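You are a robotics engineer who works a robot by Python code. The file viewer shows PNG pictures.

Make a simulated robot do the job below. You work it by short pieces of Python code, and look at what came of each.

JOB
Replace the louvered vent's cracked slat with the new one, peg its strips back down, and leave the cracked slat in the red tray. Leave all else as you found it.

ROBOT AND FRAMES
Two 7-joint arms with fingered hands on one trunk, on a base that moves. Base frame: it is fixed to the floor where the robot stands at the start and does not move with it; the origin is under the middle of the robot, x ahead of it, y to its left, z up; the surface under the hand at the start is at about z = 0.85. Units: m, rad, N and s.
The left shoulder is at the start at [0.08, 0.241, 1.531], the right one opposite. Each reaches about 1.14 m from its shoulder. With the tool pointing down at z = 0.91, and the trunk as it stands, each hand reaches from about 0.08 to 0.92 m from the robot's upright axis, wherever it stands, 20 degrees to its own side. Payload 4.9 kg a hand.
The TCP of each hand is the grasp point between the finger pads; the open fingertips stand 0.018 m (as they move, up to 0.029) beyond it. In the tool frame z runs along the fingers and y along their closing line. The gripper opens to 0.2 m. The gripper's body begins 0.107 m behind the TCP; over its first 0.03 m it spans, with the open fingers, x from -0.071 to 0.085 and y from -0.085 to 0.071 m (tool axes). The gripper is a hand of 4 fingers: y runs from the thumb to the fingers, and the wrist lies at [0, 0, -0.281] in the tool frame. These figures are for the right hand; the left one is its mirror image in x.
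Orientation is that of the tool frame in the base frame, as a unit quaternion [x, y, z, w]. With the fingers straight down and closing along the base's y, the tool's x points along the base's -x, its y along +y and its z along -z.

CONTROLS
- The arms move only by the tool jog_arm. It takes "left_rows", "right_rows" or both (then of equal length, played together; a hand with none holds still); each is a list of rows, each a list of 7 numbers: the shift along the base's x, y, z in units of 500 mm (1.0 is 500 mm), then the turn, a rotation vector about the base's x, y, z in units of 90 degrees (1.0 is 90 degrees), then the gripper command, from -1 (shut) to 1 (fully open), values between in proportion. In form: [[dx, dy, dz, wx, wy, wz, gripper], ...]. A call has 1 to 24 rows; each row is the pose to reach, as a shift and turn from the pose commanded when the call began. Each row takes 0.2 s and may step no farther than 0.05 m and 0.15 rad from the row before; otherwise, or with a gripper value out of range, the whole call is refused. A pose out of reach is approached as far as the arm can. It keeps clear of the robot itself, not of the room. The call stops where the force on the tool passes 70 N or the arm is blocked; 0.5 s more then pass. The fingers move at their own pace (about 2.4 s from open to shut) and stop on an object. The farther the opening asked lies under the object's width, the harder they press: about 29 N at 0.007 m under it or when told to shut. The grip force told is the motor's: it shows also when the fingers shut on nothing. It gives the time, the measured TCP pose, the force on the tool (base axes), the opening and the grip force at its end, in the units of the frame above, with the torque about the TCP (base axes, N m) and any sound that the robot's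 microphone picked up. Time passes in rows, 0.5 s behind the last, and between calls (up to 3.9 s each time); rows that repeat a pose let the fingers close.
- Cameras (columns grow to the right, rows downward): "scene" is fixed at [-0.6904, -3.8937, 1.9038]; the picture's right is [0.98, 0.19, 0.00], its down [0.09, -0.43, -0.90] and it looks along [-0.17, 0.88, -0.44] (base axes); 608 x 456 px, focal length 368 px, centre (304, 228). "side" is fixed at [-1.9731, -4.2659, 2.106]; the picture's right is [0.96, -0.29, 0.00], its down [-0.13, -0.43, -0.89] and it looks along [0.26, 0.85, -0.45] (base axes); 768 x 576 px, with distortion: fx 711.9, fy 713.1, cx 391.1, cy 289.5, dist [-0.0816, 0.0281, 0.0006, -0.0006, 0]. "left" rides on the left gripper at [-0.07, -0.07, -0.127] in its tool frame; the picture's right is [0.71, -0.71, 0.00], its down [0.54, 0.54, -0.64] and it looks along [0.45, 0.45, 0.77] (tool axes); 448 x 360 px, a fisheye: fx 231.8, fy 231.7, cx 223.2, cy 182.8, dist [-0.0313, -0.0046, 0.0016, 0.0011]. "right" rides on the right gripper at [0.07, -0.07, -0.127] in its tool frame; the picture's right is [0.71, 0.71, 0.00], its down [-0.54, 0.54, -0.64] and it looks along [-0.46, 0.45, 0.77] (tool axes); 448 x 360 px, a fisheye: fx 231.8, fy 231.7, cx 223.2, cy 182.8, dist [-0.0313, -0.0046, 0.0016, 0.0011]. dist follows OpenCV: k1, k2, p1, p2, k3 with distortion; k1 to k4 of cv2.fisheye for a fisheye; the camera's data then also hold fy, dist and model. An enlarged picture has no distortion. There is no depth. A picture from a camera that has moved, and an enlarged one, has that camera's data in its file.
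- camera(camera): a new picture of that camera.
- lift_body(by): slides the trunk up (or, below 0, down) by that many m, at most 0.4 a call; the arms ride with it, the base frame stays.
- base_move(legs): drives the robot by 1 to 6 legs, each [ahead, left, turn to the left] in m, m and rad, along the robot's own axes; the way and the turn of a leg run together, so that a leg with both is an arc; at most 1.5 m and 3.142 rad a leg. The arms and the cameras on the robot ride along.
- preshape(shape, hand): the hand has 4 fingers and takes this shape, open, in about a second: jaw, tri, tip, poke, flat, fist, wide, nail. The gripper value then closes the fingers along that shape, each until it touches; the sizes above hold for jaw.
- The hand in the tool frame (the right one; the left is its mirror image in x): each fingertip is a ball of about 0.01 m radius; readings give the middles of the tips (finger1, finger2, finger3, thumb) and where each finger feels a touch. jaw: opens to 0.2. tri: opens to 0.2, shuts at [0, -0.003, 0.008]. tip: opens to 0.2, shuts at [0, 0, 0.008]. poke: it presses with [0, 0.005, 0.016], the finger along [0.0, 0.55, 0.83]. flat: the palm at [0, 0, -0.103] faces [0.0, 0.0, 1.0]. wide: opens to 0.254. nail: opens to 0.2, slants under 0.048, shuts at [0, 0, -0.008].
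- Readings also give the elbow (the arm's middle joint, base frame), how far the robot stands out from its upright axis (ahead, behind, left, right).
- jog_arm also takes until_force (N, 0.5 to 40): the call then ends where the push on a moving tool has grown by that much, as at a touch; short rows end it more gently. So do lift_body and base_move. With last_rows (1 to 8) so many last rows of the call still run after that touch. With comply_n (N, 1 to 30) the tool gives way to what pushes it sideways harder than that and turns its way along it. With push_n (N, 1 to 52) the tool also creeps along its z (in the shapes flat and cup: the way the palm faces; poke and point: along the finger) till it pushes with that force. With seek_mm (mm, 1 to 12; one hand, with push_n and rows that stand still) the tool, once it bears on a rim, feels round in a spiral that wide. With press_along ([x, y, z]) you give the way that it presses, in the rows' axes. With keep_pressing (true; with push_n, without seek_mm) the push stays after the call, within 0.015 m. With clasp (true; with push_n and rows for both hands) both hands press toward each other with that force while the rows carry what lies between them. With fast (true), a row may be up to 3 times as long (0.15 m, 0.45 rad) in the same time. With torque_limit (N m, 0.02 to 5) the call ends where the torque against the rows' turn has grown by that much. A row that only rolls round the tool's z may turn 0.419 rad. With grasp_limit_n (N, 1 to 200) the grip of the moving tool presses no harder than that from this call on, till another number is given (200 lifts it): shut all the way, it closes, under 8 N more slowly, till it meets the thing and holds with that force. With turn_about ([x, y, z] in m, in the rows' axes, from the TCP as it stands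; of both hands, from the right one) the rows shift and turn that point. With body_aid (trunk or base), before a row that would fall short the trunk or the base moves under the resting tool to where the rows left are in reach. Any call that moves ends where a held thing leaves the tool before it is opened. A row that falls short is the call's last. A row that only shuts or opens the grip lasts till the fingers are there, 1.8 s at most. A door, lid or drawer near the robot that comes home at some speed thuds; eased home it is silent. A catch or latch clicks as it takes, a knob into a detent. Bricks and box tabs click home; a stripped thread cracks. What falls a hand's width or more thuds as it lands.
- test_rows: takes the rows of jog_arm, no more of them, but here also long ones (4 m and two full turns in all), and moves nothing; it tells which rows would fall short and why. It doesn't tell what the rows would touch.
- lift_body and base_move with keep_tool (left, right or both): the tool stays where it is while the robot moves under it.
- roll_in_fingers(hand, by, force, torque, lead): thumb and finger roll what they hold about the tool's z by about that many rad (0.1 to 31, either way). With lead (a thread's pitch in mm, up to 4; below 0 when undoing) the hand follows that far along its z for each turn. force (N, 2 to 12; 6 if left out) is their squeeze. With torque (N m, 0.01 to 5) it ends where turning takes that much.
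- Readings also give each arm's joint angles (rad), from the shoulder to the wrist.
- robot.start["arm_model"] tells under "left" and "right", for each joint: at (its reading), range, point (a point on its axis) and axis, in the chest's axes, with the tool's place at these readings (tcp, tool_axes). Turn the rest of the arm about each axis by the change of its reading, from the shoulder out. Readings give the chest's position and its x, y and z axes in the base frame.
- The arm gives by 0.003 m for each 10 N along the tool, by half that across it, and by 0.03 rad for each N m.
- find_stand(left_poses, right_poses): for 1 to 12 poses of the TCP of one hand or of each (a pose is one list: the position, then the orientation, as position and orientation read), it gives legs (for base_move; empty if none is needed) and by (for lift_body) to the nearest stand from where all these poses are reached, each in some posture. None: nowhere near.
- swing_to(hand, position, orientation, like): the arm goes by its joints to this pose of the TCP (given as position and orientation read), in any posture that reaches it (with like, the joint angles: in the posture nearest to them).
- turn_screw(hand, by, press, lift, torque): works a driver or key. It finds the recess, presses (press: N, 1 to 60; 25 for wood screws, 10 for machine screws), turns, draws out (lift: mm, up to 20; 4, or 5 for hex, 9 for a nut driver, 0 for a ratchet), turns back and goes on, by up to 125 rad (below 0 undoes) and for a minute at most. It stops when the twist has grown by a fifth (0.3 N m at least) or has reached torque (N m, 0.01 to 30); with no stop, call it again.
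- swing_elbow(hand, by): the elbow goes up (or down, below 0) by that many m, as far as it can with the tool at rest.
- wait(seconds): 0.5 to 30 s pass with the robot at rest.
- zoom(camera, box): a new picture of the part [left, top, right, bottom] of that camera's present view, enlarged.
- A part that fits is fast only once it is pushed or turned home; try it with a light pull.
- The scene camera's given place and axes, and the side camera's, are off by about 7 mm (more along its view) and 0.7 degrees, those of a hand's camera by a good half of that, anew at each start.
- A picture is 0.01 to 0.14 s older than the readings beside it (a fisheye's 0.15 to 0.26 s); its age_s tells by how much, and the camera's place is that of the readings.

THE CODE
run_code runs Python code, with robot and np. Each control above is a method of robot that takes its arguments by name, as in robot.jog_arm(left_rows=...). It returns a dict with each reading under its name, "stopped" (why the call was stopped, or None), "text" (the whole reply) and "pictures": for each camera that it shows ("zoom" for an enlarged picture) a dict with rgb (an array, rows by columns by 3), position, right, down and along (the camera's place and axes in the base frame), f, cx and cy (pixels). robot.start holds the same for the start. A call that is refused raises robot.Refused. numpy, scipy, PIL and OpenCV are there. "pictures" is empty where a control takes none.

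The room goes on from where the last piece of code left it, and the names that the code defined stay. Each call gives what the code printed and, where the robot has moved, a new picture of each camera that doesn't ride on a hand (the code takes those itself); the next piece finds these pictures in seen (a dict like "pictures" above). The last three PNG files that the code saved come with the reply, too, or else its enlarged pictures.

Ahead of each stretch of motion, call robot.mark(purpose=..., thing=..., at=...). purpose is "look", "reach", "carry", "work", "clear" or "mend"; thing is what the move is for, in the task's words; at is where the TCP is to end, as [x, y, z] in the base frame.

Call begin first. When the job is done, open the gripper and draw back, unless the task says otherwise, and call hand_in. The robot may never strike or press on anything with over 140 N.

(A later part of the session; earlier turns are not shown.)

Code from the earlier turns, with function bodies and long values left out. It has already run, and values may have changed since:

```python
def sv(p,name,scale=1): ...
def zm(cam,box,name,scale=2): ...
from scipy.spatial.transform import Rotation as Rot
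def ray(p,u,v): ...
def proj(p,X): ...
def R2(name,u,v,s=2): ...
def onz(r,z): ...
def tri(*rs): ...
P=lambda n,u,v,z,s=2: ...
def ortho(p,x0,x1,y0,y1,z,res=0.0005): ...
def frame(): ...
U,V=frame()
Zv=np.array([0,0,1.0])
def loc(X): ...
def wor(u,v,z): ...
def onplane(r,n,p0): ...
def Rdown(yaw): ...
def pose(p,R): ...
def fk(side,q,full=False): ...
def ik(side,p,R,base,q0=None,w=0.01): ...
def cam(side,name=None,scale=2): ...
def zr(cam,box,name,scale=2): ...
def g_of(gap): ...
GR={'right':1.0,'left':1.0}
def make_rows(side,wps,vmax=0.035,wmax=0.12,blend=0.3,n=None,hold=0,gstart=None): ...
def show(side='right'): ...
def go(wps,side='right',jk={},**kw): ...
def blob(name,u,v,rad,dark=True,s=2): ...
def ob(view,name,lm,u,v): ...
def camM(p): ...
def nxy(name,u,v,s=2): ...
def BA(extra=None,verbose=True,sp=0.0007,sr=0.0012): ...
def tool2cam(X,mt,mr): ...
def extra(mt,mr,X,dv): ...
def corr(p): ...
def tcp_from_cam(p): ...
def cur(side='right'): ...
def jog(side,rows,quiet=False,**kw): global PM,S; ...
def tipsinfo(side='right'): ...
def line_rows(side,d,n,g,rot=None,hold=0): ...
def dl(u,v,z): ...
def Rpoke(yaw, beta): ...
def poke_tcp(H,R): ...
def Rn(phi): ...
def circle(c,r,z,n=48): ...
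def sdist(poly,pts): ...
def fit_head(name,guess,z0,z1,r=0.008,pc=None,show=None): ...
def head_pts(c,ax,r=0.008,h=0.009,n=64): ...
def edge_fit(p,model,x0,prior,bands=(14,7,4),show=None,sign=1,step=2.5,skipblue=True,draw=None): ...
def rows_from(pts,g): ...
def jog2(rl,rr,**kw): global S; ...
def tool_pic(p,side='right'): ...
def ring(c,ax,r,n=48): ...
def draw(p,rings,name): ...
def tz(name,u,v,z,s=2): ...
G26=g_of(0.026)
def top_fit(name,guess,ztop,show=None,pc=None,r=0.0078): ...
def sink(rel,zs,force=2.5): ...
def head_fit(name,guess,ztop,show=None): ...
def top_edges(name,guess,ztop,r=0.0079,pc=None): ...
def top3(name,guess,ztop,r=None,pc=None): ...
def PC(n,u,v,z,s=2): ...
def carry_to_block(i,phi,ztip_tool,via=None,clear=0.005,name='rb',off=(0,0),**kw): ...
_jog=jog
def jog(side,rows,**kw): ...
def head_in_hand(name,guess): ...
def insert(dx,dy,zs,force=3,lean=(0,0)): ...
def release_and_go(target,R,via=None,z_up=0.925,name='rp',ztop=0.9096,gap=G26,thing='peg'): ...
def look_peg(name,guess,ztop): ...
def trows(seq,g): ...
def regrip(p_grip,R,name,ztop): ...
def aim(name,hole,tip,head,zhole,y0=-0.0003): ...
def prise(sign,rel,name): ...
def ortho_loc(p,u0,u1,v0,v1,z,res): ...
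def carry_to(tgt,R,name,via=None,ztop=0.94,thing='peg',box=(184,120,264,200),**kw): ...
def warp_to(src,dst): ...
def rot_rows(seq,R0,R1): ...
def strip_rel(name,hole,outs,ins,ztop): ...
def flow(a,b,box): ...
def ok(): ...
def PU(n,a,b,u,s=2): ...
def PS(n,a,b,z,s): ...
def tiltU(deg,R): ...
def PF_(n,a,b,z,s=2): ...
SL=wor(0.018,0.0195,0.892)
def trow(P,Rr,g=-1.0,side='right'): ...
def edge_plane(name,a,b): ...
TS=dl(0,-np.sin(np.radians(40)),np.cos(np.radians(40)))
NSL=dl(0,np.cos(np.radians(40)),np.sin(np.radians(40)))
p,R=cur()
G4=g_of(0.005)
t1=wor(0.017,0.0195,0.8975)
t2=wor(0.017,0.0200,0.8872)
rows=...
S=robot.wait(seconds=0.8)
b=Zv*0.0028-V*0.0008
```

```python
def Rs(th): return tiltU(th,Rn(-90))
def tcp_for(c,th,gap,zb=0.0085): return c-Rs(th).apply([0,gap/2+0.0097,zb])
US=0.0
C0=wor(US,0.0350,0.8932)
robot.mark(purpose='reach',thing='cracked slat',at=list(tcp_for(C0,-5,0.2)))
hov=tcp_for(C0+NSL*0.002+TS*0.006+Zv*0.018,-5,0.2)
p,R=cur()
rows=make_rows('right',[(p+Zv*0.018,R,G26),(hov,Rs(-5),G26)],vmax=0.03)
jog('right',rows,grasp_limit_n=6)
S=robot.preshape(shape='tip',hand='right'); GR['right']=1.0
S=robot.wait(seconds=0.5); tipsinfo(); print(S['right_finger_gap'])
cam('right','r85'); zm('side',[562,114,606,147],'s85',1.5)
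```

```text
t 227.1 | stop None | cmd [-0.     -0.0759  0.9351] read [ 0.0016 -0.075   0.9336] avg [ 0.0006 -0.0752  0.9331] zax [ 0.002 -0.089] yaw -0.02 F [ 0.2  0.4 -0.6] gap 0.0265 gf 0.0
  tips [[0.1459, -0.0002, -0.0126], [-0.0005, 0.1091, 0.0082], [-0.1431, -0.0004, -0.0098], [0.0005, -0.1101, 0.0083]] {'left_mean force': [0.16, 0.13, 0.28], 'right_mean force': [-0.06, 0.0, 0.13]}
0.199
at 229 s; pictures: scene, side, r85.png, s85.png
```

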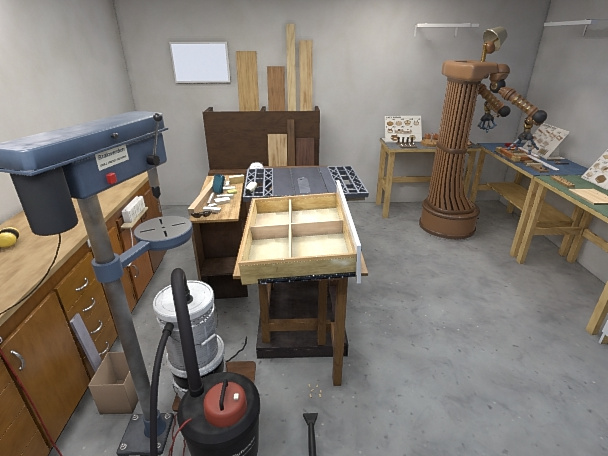

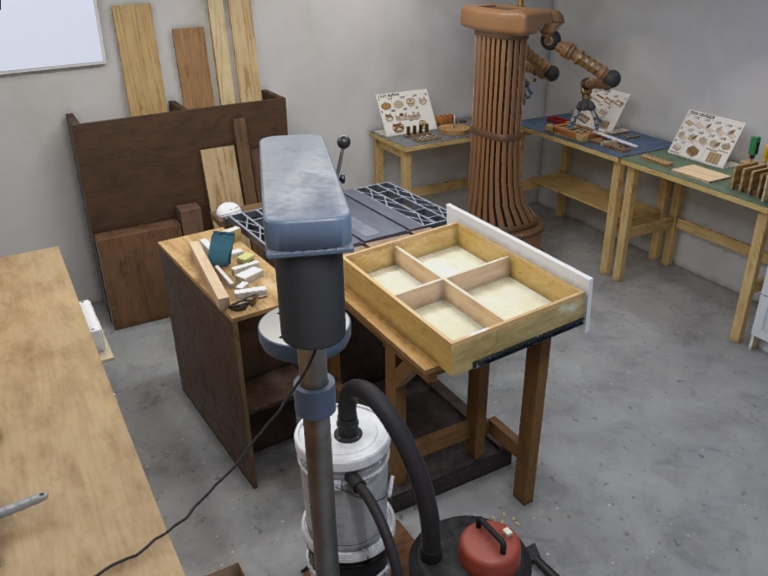

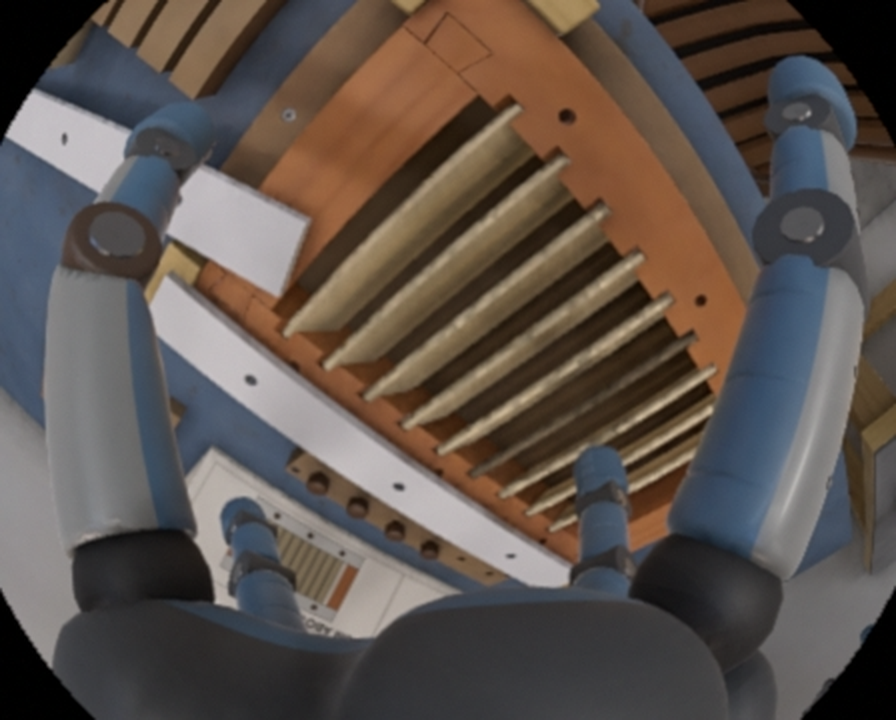

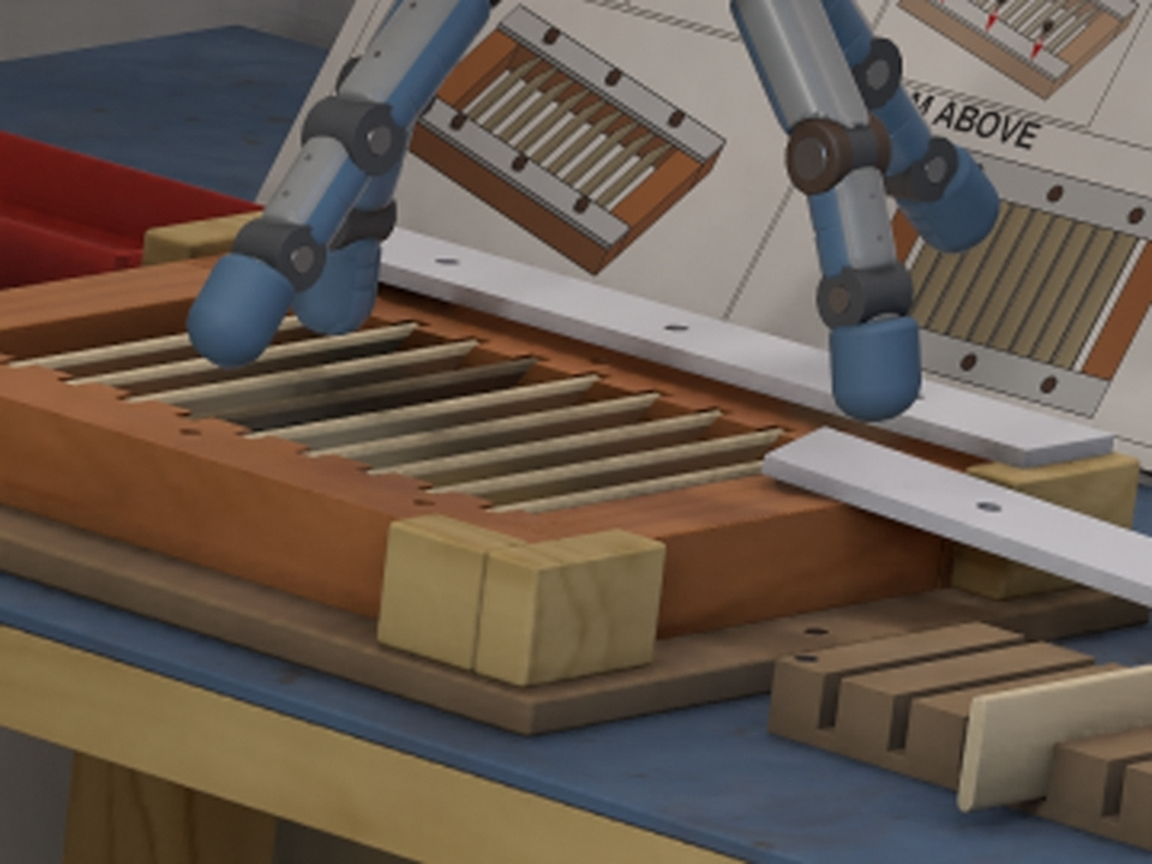

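```python
def ballc(i=1):
    R=Rot.from_quat(S['right_orientation']); return PM+R.apply(S['right_fingertips'][i])
def show():
    tipsinfo(); R=Rot.from_quat(S['right_orientation']); c=ballc(); F=np.array(S['right_ft_force'])
    print('   f2 centre',loc(c),'a,n mm',round((c-C0)@TS*1e3,1),round((c-C0)@NSL*1e3,1),'thumb',loc(ballc(3)),'Fn,Ft',round(F@NSL,1),round(F@TS,1),
      'touch',[None if t is None else loc(PM+R.apply(t)) for t in (S.get('right_touch') or [])])
p,R=cur()
cs=[C0+NSL*0.002+TS*0.006+Zv*0.010,C0+NSL*0.002+TS*0.006+Zv*0.003,C0+NSL*0.0012+TS*0.004,C0+NSL*0.0006+TS*0.001,C0-TS*0.002,C0-TS*0.004-NSL*0.0005]
jog('right',rows_from([tcp_for(c,-5,0.199)-p for c in cs],1.0),until_force=2.5); show()
zm('right',[260,185,340,265],'r86'); zm('side',[568,122,588,137],'s86',1.5)
```

```text
t 230.4 | stop stopped in row 6 (right hand): the force on the tool changed by as much as was asked; the commanded pose now lies on the row's line, as far along as the tool got | cmd [-0.     -0.0709  0.9078] read [ 0.0012 -0.0715  0.9128] avg [ 0.0007 -0.0718  0.913 ] zax [ 0.004 -0.091] yaw -0.14 F [ 1.  -2.1 -0.4] gap 0.1993 gf 0.0
  tips [[0.1459, -0.0002, -0.0126], [0.0004, 0.1081, 0.0089], [-0.1431, -0.0004, -0.0098], [0.0005, -0.1101, 0.0083]] {'right_touch': [None, [0.0002, 0.117, 0.0123], None, None]}
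   f2 centre [0.0006 0.035  0.8943] a,n mm 0.8 0.8 thumb [-0.     -0.1822  0.9148] Fn,Ft -1.8 1.0 touch [None, array([0.0008, 0.0436, 0.8902]), None, None]
at 230 s; pictures: scene, side, r86.png, s86.png
```

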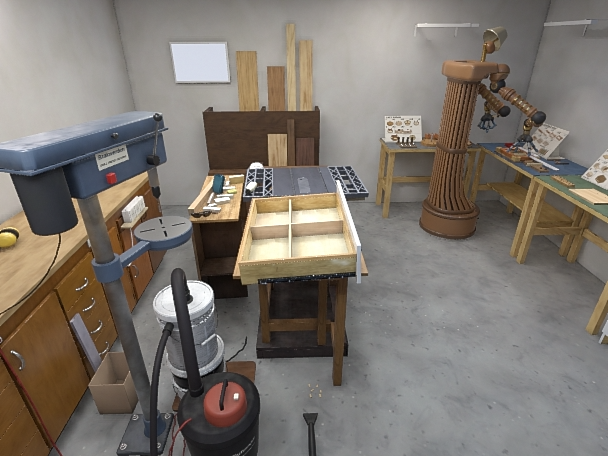

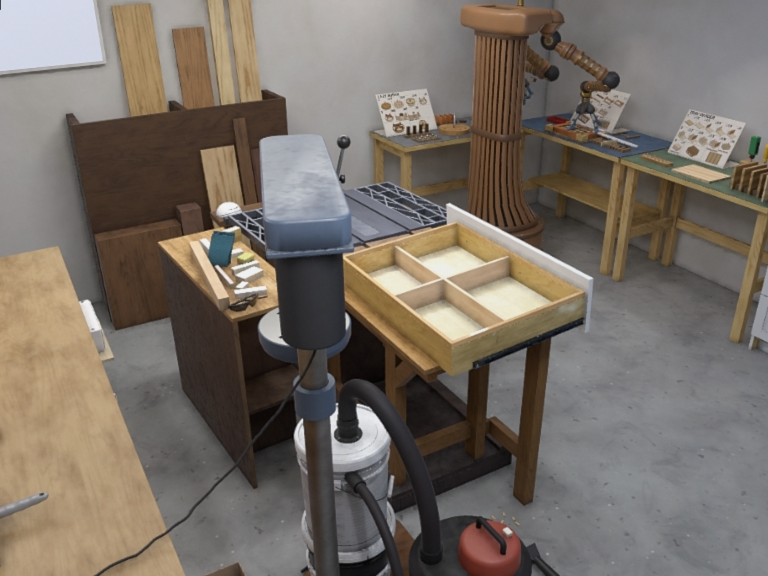

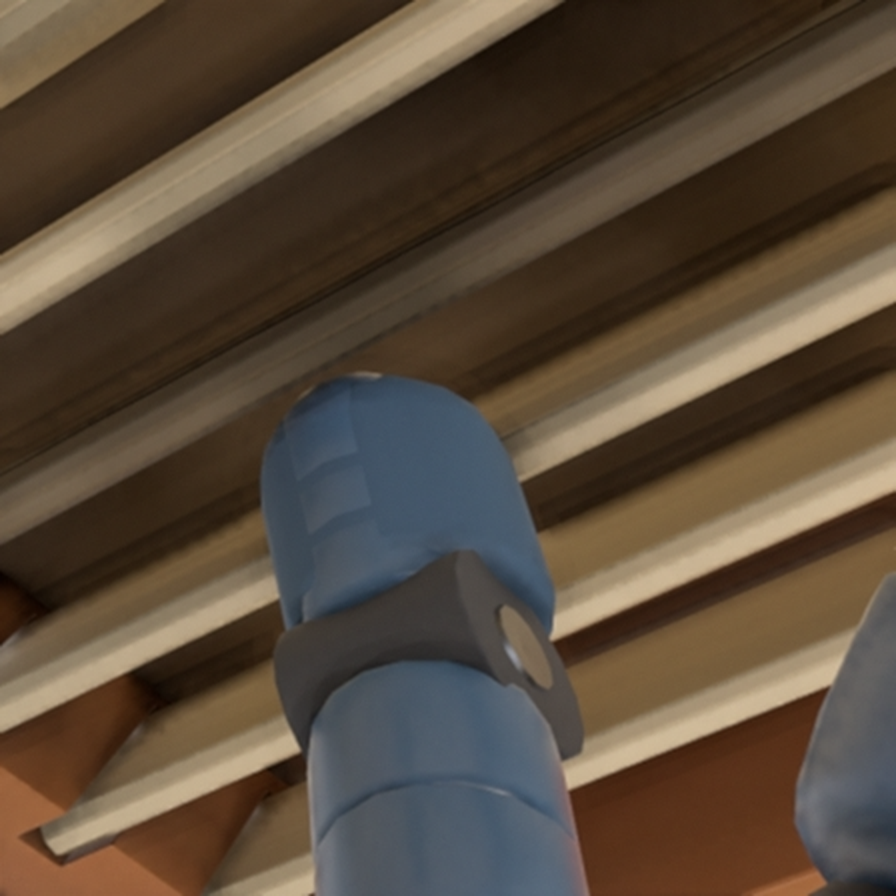

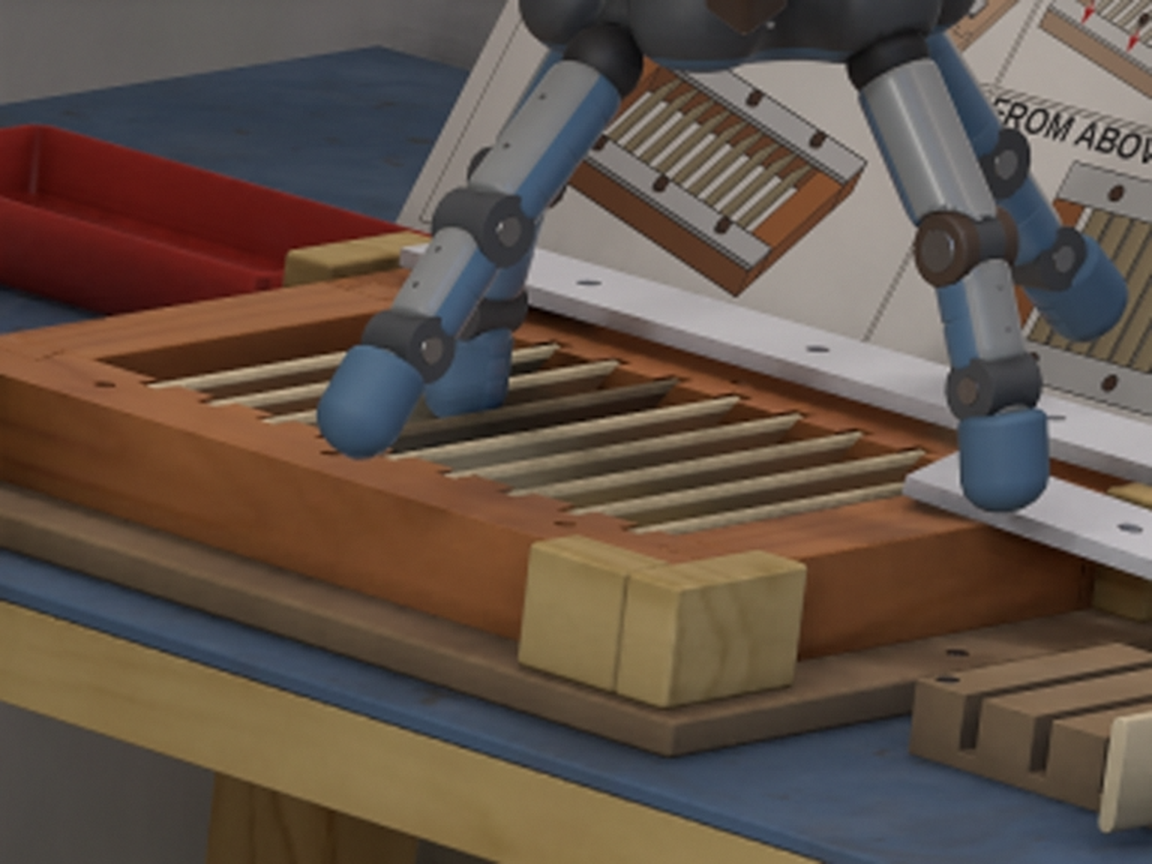

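```python
robot.mark(purpose='work',thing='cracked slat',at=list(tcp_for(C0+TS*0.022,12,0.008)))
_jog('right',rows_from([-NSL*0.002-TS*0.001,-NSL*0.0042-TS*0.002,-NSL*0.0055-TS*0.002,-NSL*0.0055-TS*0.002],1.0)); show()
zm('right',[260,185,340,265],'r87')
```

```text
t 231.5 | stop None | cmd [ 0.0007 -0.0747  0.908 ] read [-0.0004 -0.0747  0.9077] avg [ 0.0001 -0.0756  0.9086] zax [ 0.005 -0.081] yaw -0.03 F [-0.5 -2.5  2.5] gap 0.1999 gf 0.0
  tips [[0.1459, -0.0002, -0.0126], [-0.0005, 0.1098, 0.0075], [-0.1431, -0.0004, -0.0098], [0.0005, -0.1101, 0.0083]] {'right_touch': [None, [-0.0012, 0.1151, 0.0094], None, None]}
   f2 centre [0.0007 0.0333 0.8922] a,n mm 0.4 -2.0 thumb [-0.0004 -0.186   0.9092] Fn,Ft -0.3 3.5 touch [None, array([0.0014, 0.0384, 0.8899]), None, None]
at 232 s; pictures: scene, side, r87.png
```

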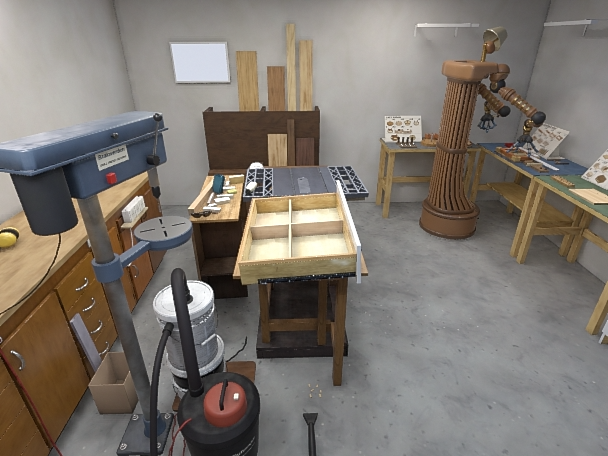

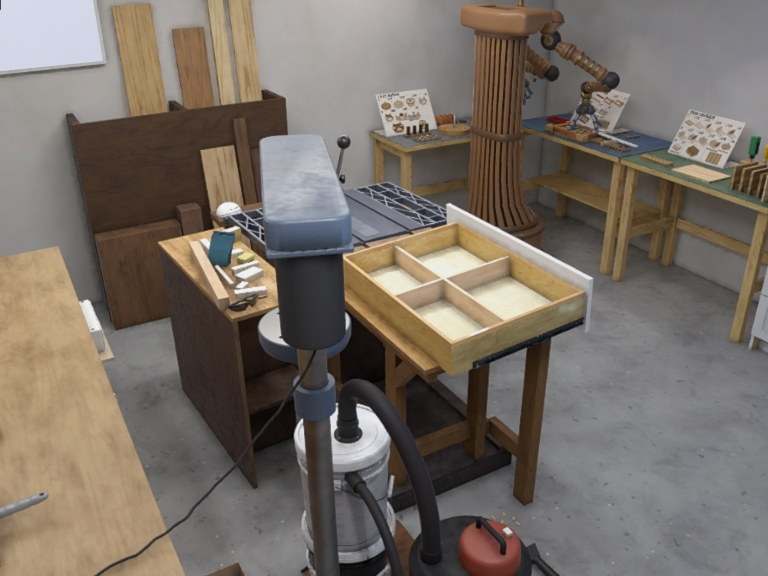

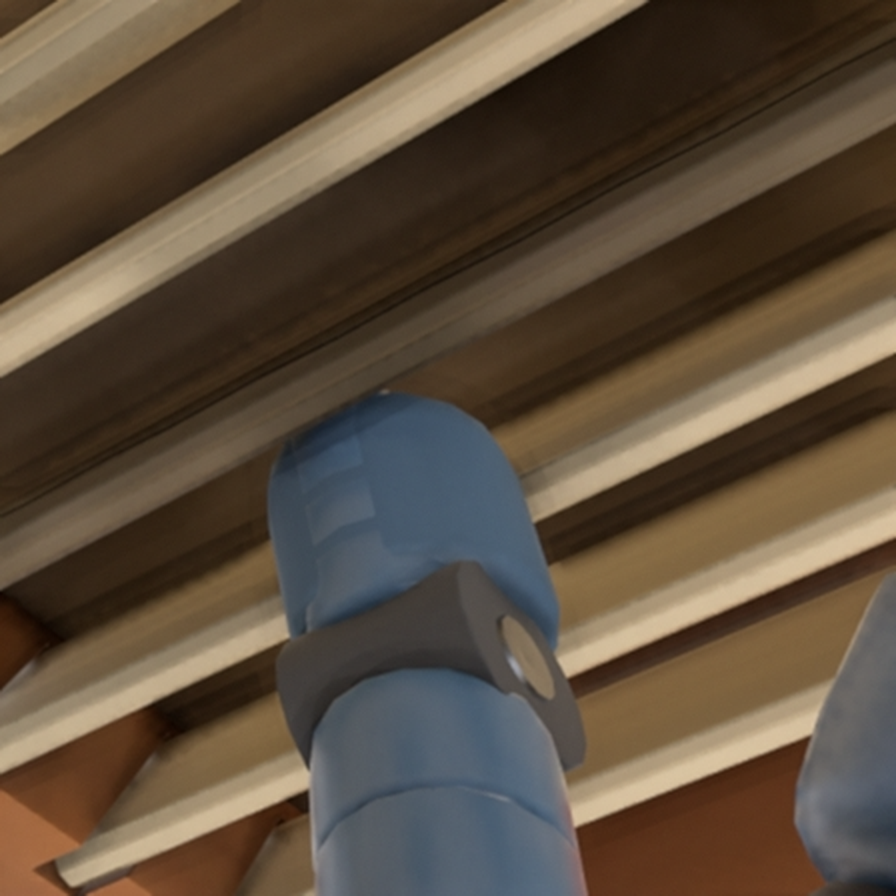

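```python
_jog('right',rows_from([-NSL*0.0022+TS*0.001,-NSL*0.003+TS*0.004,-NSL*0.003+TS*0.008,-NSL*0.003+TS*0.011,-NSL*0.003+TS*0.011],1.0)); show()
zm('right',[260,185,340,265],'r88'); zm('side',[568,122,588,137],'s88',1.5)
```

```text
t 233.0 | stop None | cmd [ 0.0007 -0.0841  0.9145] read [ 0.0013 -0.0842  0.9138] avg [ 0.001  -0.0841  0.9145] zax [ 0.002 -0.085] yaw -0.02 F [0.2 1.9 2.1] gap 0.1994 gf 0.1
  tips [[0.1459, -0.0002, -0.0126], [-0.0012, 0.112, 0.0063], [-0.1431, -0.0004, -0.0098], [0.0005, -0.1101, 0.0083]] {'right_touch': [None, [-0.0003, 0.1067, 0.0132], None, None]}
   f2 centre [0.0023 0.027  0.8987] a,n mm 9.4 -2.6 thumb [ 0.0005 -0.1945  0.9155] Fn,Ft 2.8 0.4 touch [None, array([0.0014, 0.0211, 0.8923]), None, None]
at 233 s; pictures: scene, side, r88.png, s88.png
```

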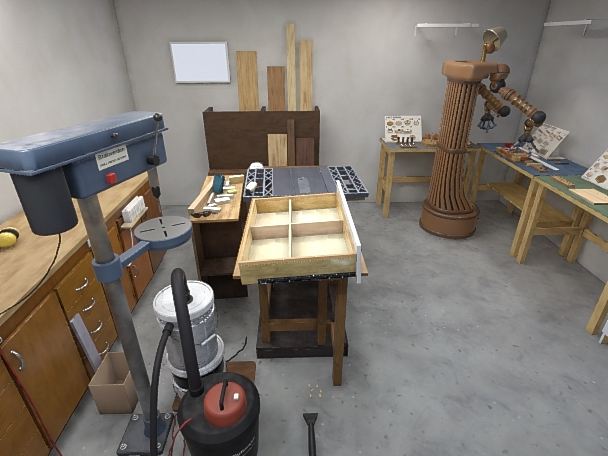

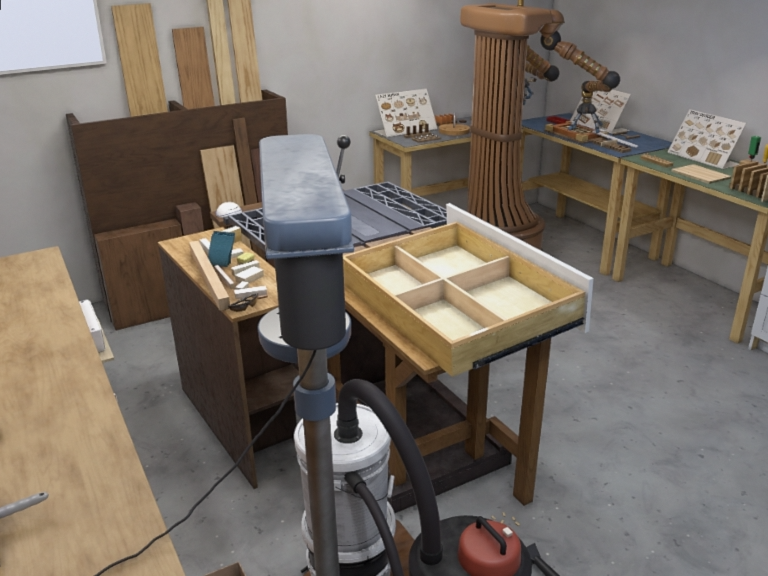

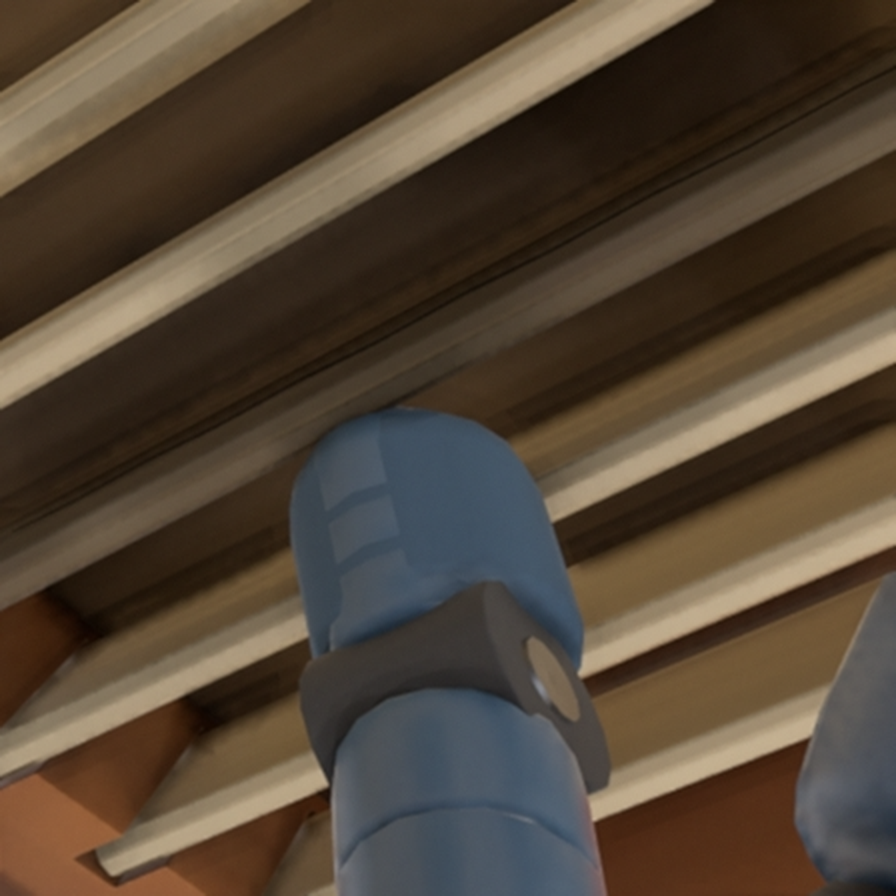

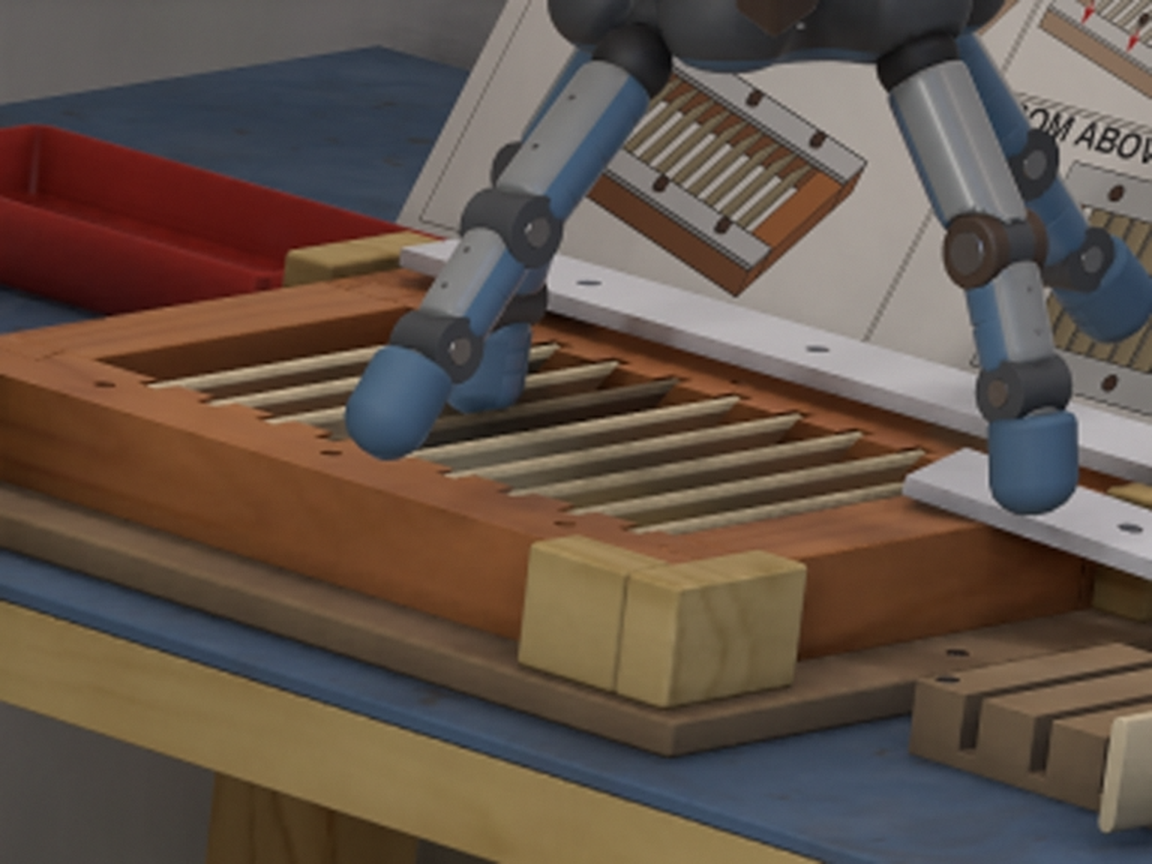

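```python
robot.mark(purpose='mend',thing='cracked slat',at=list(tcp_for(C0,-5,0.2)))
seq=[NSL*0.005,NSL*0.0075-TS*0.003,NSL*0.0075-TS*0.008,NSL*0.005-TS*0.0105,-TS*0.011,-NSL*0.005-TS*0.011,-NSL*0.010-TS*0.011,-NSL*0.010-TS*0.011,-NSL*0.010-TS*0.011]
_jog('right',rows_from(seq,1.0)); show(); print(np.array(S['right_mean force'])@NSL,np.array(S['right_mean force'])@TS)
zm('side',[568,122,588,137],'s89',1.5)
```

```text
t 235.3 | stop None | cmd [ 0.0007 -0.0847  0.8996] read [ 0.0015 -0.0818  0.9025] avg [ 0.0017 -0.0816  0.9022] zax [ 0.003 -0.061] yaw 0.09 F [0.2 6.4 6.5] gap 0.2 gf 0.1
  tips [[0.1459, -0.0002, -0.0126], [-0.0004, 0.1158, 0.006], [-0.1431, -0.0004, -0.0098], [0.0005, -0.1101, 0.0083]] {'left_mean force': [0.17, -0.06, 0.31], 'right_mean force': [-1.1, 4.11, 7.28], 'right_touch': [None, [-0.0004, 0.1108, 0.0103], None, None]}
   f2 centre [0.002  0.0336 0.8892] a,n mm -2.1 -3.6 thumb [ 0.0014 -0.192   0.9006] Fn,Ft 9.1 0.9 touch [None, array([0.002 , 0.0283, 0.8852]), None, None]
7.936796833971822 2.843601770224229
at 235 s; pictures: scene, side, s89.png
```

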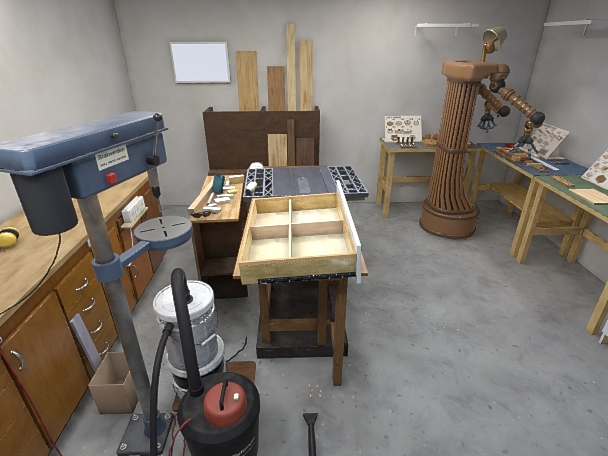

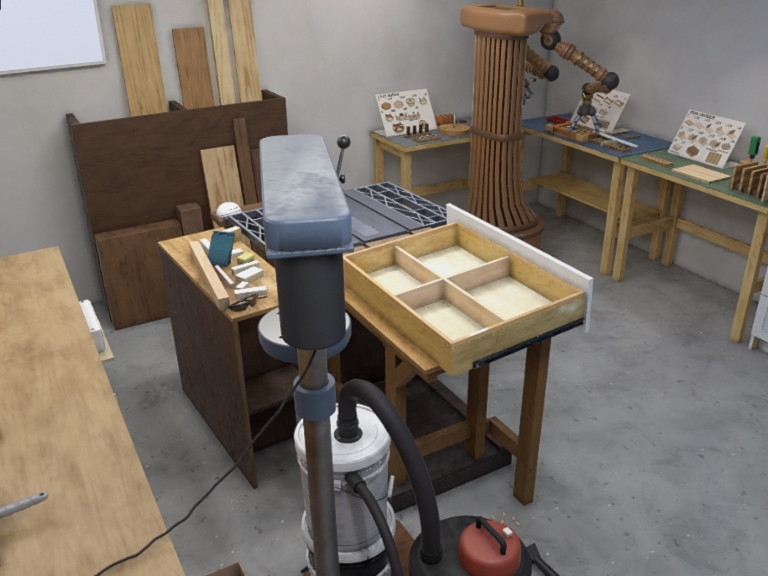

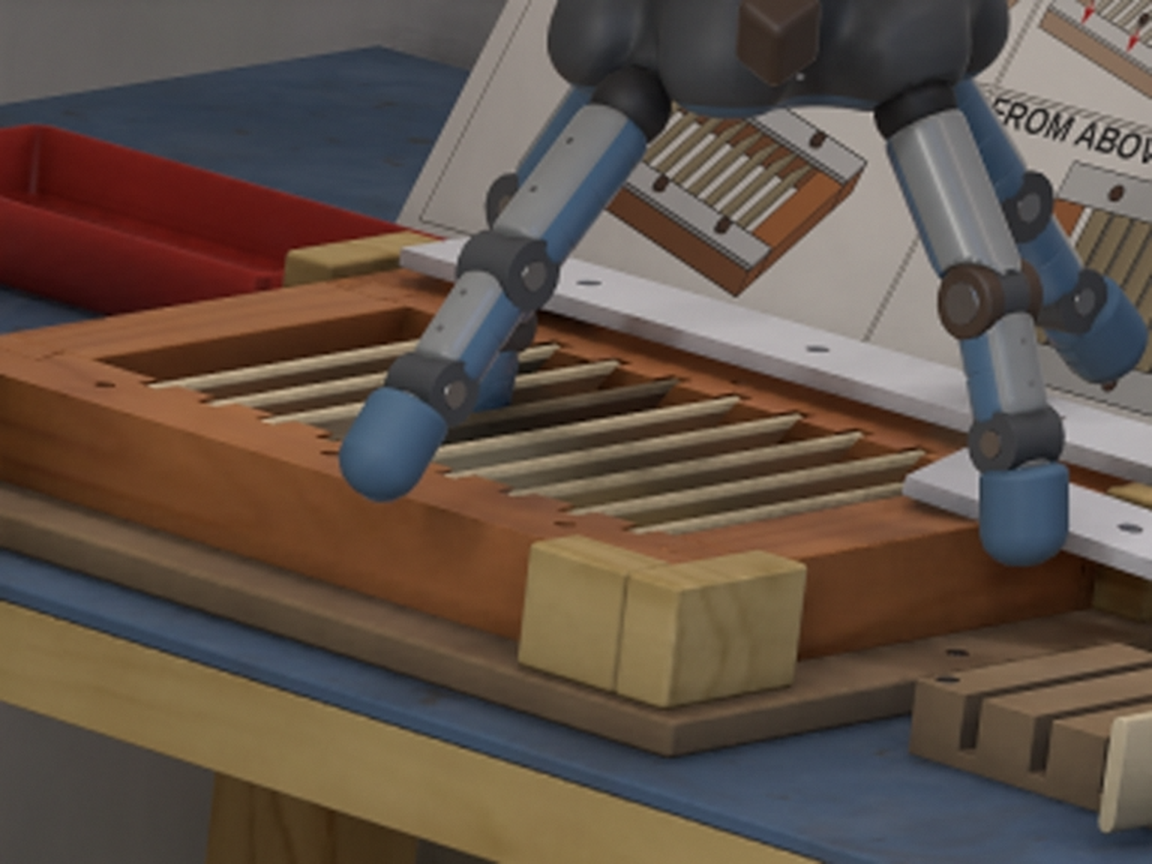

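```python
robot.mark(purpose='work',thing='cracked slat',at=list(cur()[0]+TS*0.011))
_jog('right',rows_from([TS*0.003,TS*0.007,TS*0.011],1.0)); show()
zm('right',[260,185,340,265],'r90'); zm('side',[568,122,588,137],'s90',1.5)
```

```text
t 236.4 | stop None | cmd [ 0.0007 -0.0918  0.908 ] read [-0.0004 -0.0875  0.9099] avg [-0.0003 -0.0871  0.9105] zax [ 0.005 -0.065] yaw -0.02 F [ 0.7 11.2  3.5] gap 0.2 gf 0.0
  tips [[0.1459, -0.0002, -0.0126], [-0.0006, 0.1146, 0.0059], [-0.1431, -0.0004, -0.0098], [0.0005, -0.1101, 0.0083]] {'right_touch': [None, [-0.0001, 0.1094, 0.0107], None, None]}
   f2 centre [0.0003 0.0269 0.8972] a,n mm 8.2 -3.7 thumb [-0.0009 -0.1975  0.9093] Fn,Ft 10.8 -4.5 touch [None, array([-0.0001,  0.0214,  0.8927]), None, None]
at 236 s; pictures: scene, side, r90.png, s90.png
```

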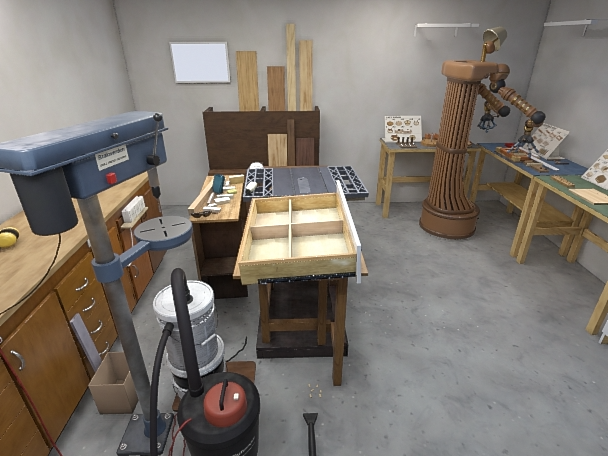

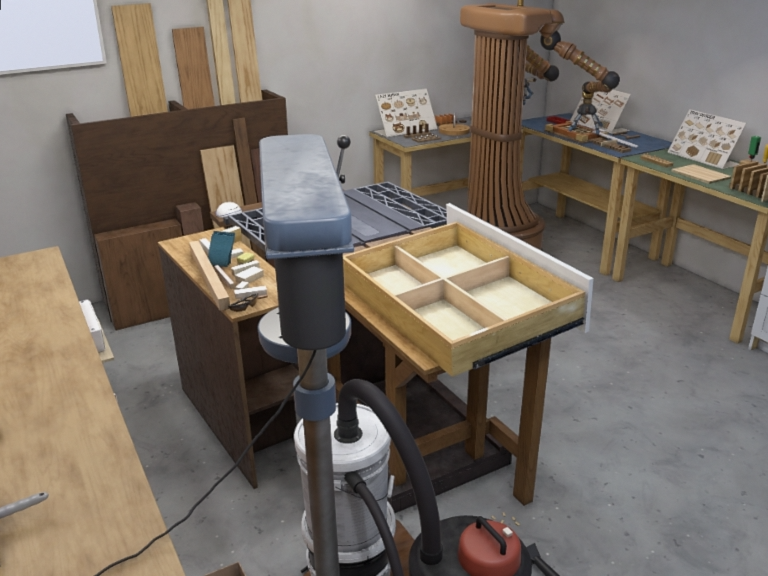

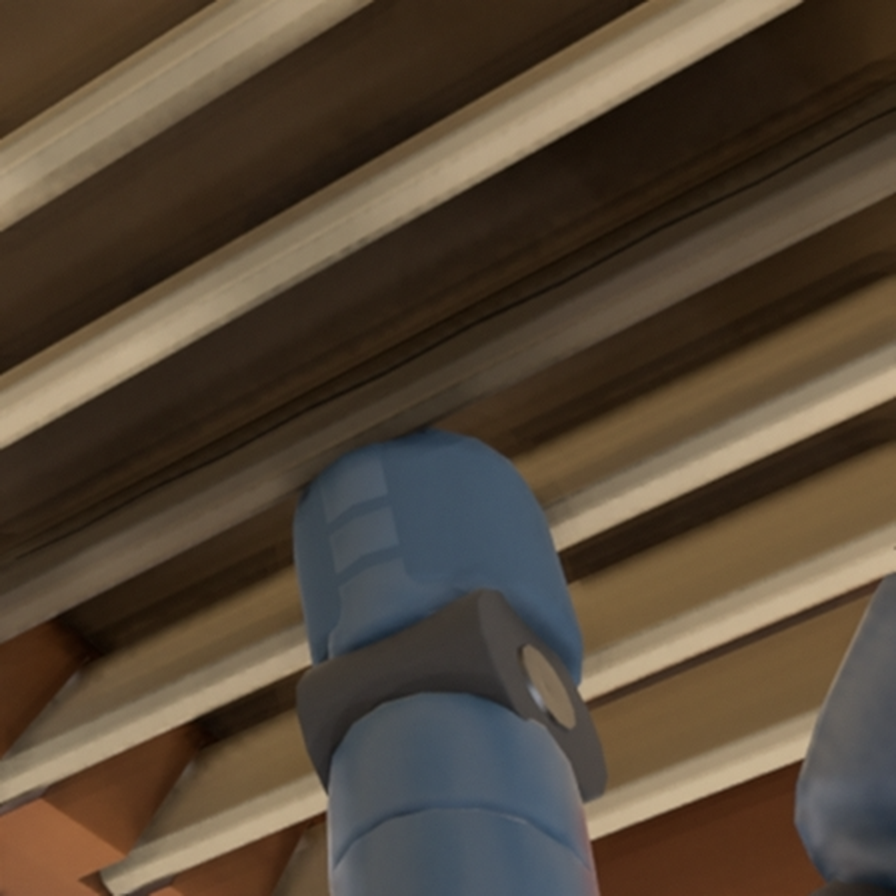

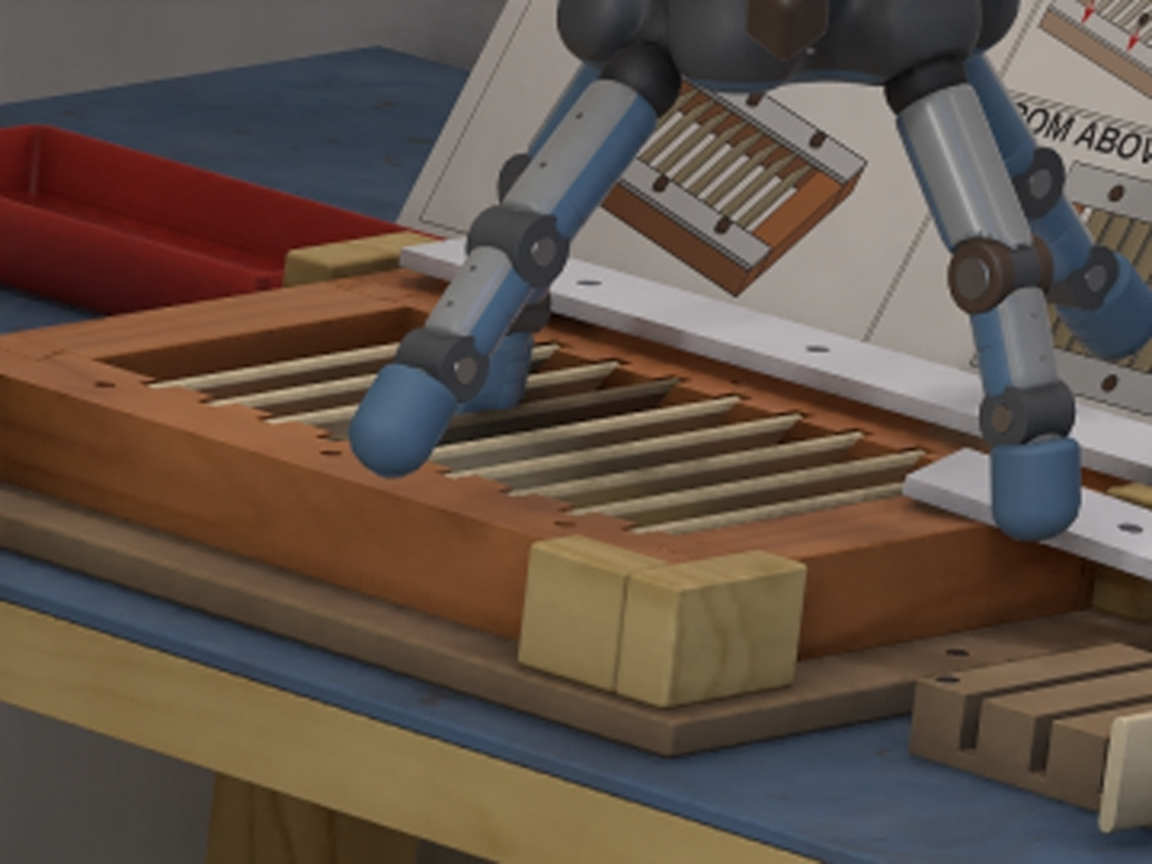

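```python
for k in range(2):
    S=robot.wait(seconds=0.5); F=np.array(S['right_mean force']); F2=np.array(S['right_ft_force']); print(S['t'],'mean Fn,Ft',round(F@NSL,2),round(F@TS,2),'end',round(F2@NSL,1),round(F2@TS,1),S['right_fingertips'][1],S['right_touch'][1],loc(S['right_position']))
```

```text
236.9 mean Fn,Ft 12.35 -3.78 end 12.9 -3.7 [0.0007, 0.1129, 0.0068] [-0.0007, 0.1078, 0.012] [ 0.0017 -0.0863  0.9109]
237.4 mean Fn,Ft 13.41 -3.97 end 14.7 -3.7 [-0.0001, 0.1123, 0.0064] [0.0001, 0.1075, 0.0126] [ 0.0016 -0.0858  0.9113]
at 237 s; pictures: scene, side
```

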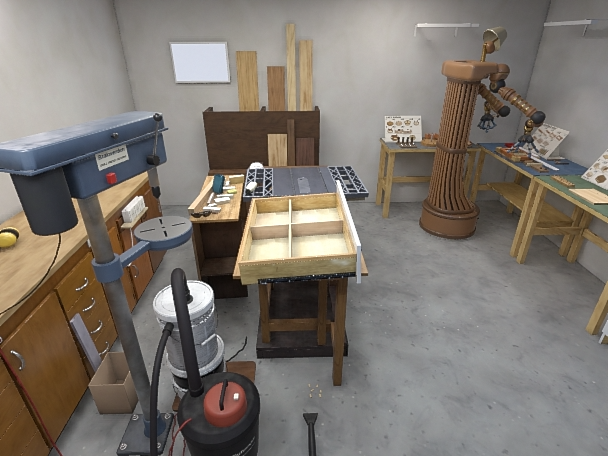

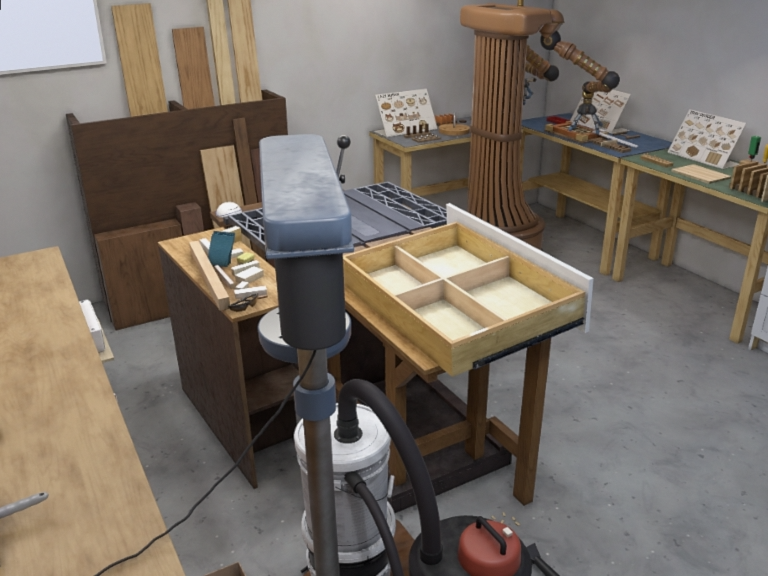

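```python
from scipy.optimize import minimize
n2=np.array([np.cos(np.radians(40)),np.sin(np.radians(40))]); t2=np.array([-n2[1],n2[0]])
TOP=np.array([0.0205,0.8940]); TK=0.0053; PIT=0.0262
def sd_slat(P,k=0,s=0.0):
    """signed distance in the v-z plane to slat k (0 cracked), drawn out by s"""
    q=np.atleast_2d(P)[:,1:]-(TOP+[k*PIT,0]+s*t2); a=q@t2; b=q@n2
    da=np.maximum(a,-0.035-a); db=np.maximum(b,-TK-b)
    return np.hypot(np.maximum(da,0),np.maximum(db,0))+np.minimum(np.maximum(da,db),0)
MB=np.array([U,V,Zv])
def fingers(T,R,gap,alpha=74,zb=-0.008):
    out={}
    for nm,sg in (('th',-1),('f2',1)):
        c=np.array([0,sg*(gap/2+0.0098),zb]); al=np.radians(alpha)
        ax=np.array([0,-sg*np.sin(al),np.cos(al)]); bk=np.array([0,sg*np.cos(al),np.sin(al)])
        link=np.array([c-ax*l for l in np.linspace(0,0.027,15)]); nl=c+ax*0.0076+bk*0.0073
        nails=np.array([nl+[x,0,0] for x in (-0.0055,0.0055)])
        f=lambda X:T+R.apply(X)@MB.T
        out[nm]=(f(link),f(nails))
    out['idle']=T+R.apply([[0.146,0,-0.013],[-0.146,0,-0.013]])@MB.T
    return out
def Rg(phi,tx,ty): return Rn(phi)*Rot.from_rotvec(np.radians([tx,ty,0]))
for phi,ty in ((-90,0),(-60,0),(-52,0),(-52,-7.5),(-52,7.5),(-45,0),(-135,0),(-135,-6),(-135,6),(-145,-6),(-145,6)):
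    def parts(x):
        F=fingers(np.array([0,x[0]*1e-3,0.89+x[1]*1e-3]),Rg(phi,x[3],ty),x[2]*1e-3); return F
    def cons(x):
        F=parts(x); c=[]
        for nm in ('th','f2'):
            for k in (-1,0,1): c+= [sd_slat(F[nm][0],k).min()-(0.0073 if k else 0.008), sd_slat(F[nm][1],k).min()]
        c.append(0.0165-0.0012-F['th'][1][:,1].max()); return np.array(c)*1e3
    def obj(x):
        N=parts(x)['th'][1]; return N[np.argmax(N[:,1]),2]*1e3-890
    r=minimize(obj,[20,3,14,0],constraints=dict(type='ineq',fun=cons),bounds=[(10,30),(-10,10),(0,30),(-12,12)],method='SLSQP')
    F=parts(r.x); print(phi,ty,'v,z,gap,tx',r.x.round(1),'thumb nail z',round(r.fun,1),'f2 nail',F['f2'][1][np.argmin(F['f2'][1][:,1])].round(4),'idle',F['idle'].round(3).tolist())
```

```text
-90 0 v,z,gap,tx [20.5 -1.   1.3  0. ] thumb nail z -2.1 f2 nail [0.0055 0.0256 0.8879] idle [[-0.146, 0.02, 0.902], [0.146, 0.02, 0.902]]
-60 0 v,z,gap,tx [20.4 -0.9  9.1  0.1] thumb nail z -2.0 f2 nail [0.0093 0.0255 0.888 ] idle [[-0.126, 0.093, 0.902], [0.126, -0.053, 0.902]]
-52 0 v,z,gap,tx [20.5 -1.2 12.8 -0. ] thumb nail z -2.3 f2 nail [0.0111 0.0258 0.8877] idle [[-0.115, 0.11, 0.902], [0.115, -0.069, 0.902]]
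-52 -7.5 v,z,gap,tx [20.3 -1.2 11.9 -0.5] thumb nail z -3.1 f2 nail [0.0109 0.0251 0.8885] idle [[-0.115, 0.11, 0.883], [0.113, -0.068, 0.921]]
-52 7.5 v,z,gap,tx [20.7 -0.9 13.4  0.5] thumb nail z -1.2 f2 nail [0.0111 0.0262 0.8872] idle [[-0.113, 0.109, 0.921], [0.115, -0.069, 0.883]]
-45 0 v,z,gap,tx [20.7 -1.5 17.1 -0.1] thumb nail z -2.6 f2 nail [0.0131 0.026  0.8874] idle [[-0.103, 0.124, 0.902], [0.103, -0.083, 0.902]]
-135 0 v,z,gap,tx [20.7 -1.5 17.1 -0.1] thumb nail z -2.6 f2 nail [-0.0131  0.026   0.8874] idle [[-0.103, -0.083, 0.902], [0.103, 0.124, 0.902]]
-135 -6 v,z,gap,tx [20.8 -1.3 17.7  0.4] thumb nail z -1.8 f2 nail [-0.0132  0.0265  0.8869] idle [[-0.104, -0.083, 0.886], [0.102, 0.123, 0.917]]
-135 6 v,z,gap,tx [20.5 -1.5 16.3 -0.5] thumb nail z -3.3 f2 nail [-0.0129  0.0255  0.8881] idle [[-0.102, -0.081, 0.917], [0.104, 0.124, 0.886]]
-145 -6 v,z,gap,tx [21.1 -2.2 27.3  0.3] thumb nail z -2.6 f2 nail [-0.0179  0.0272  0.8861] idle [[-0.084, -0.099, 0.886], [0.082, 0.139, 0.916]]
-145 6 v,z,gap,tx [20.8 -2.4 25.4 -0.9] thumb nail z -4.4 f2 nail [-0.0173  0.0261  0.8873] idle [[-0.082, -0.097, 0.916], [0.084, 0.141, 0.885]]
at 237 s; pictures: none, as the robot has not moved
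```

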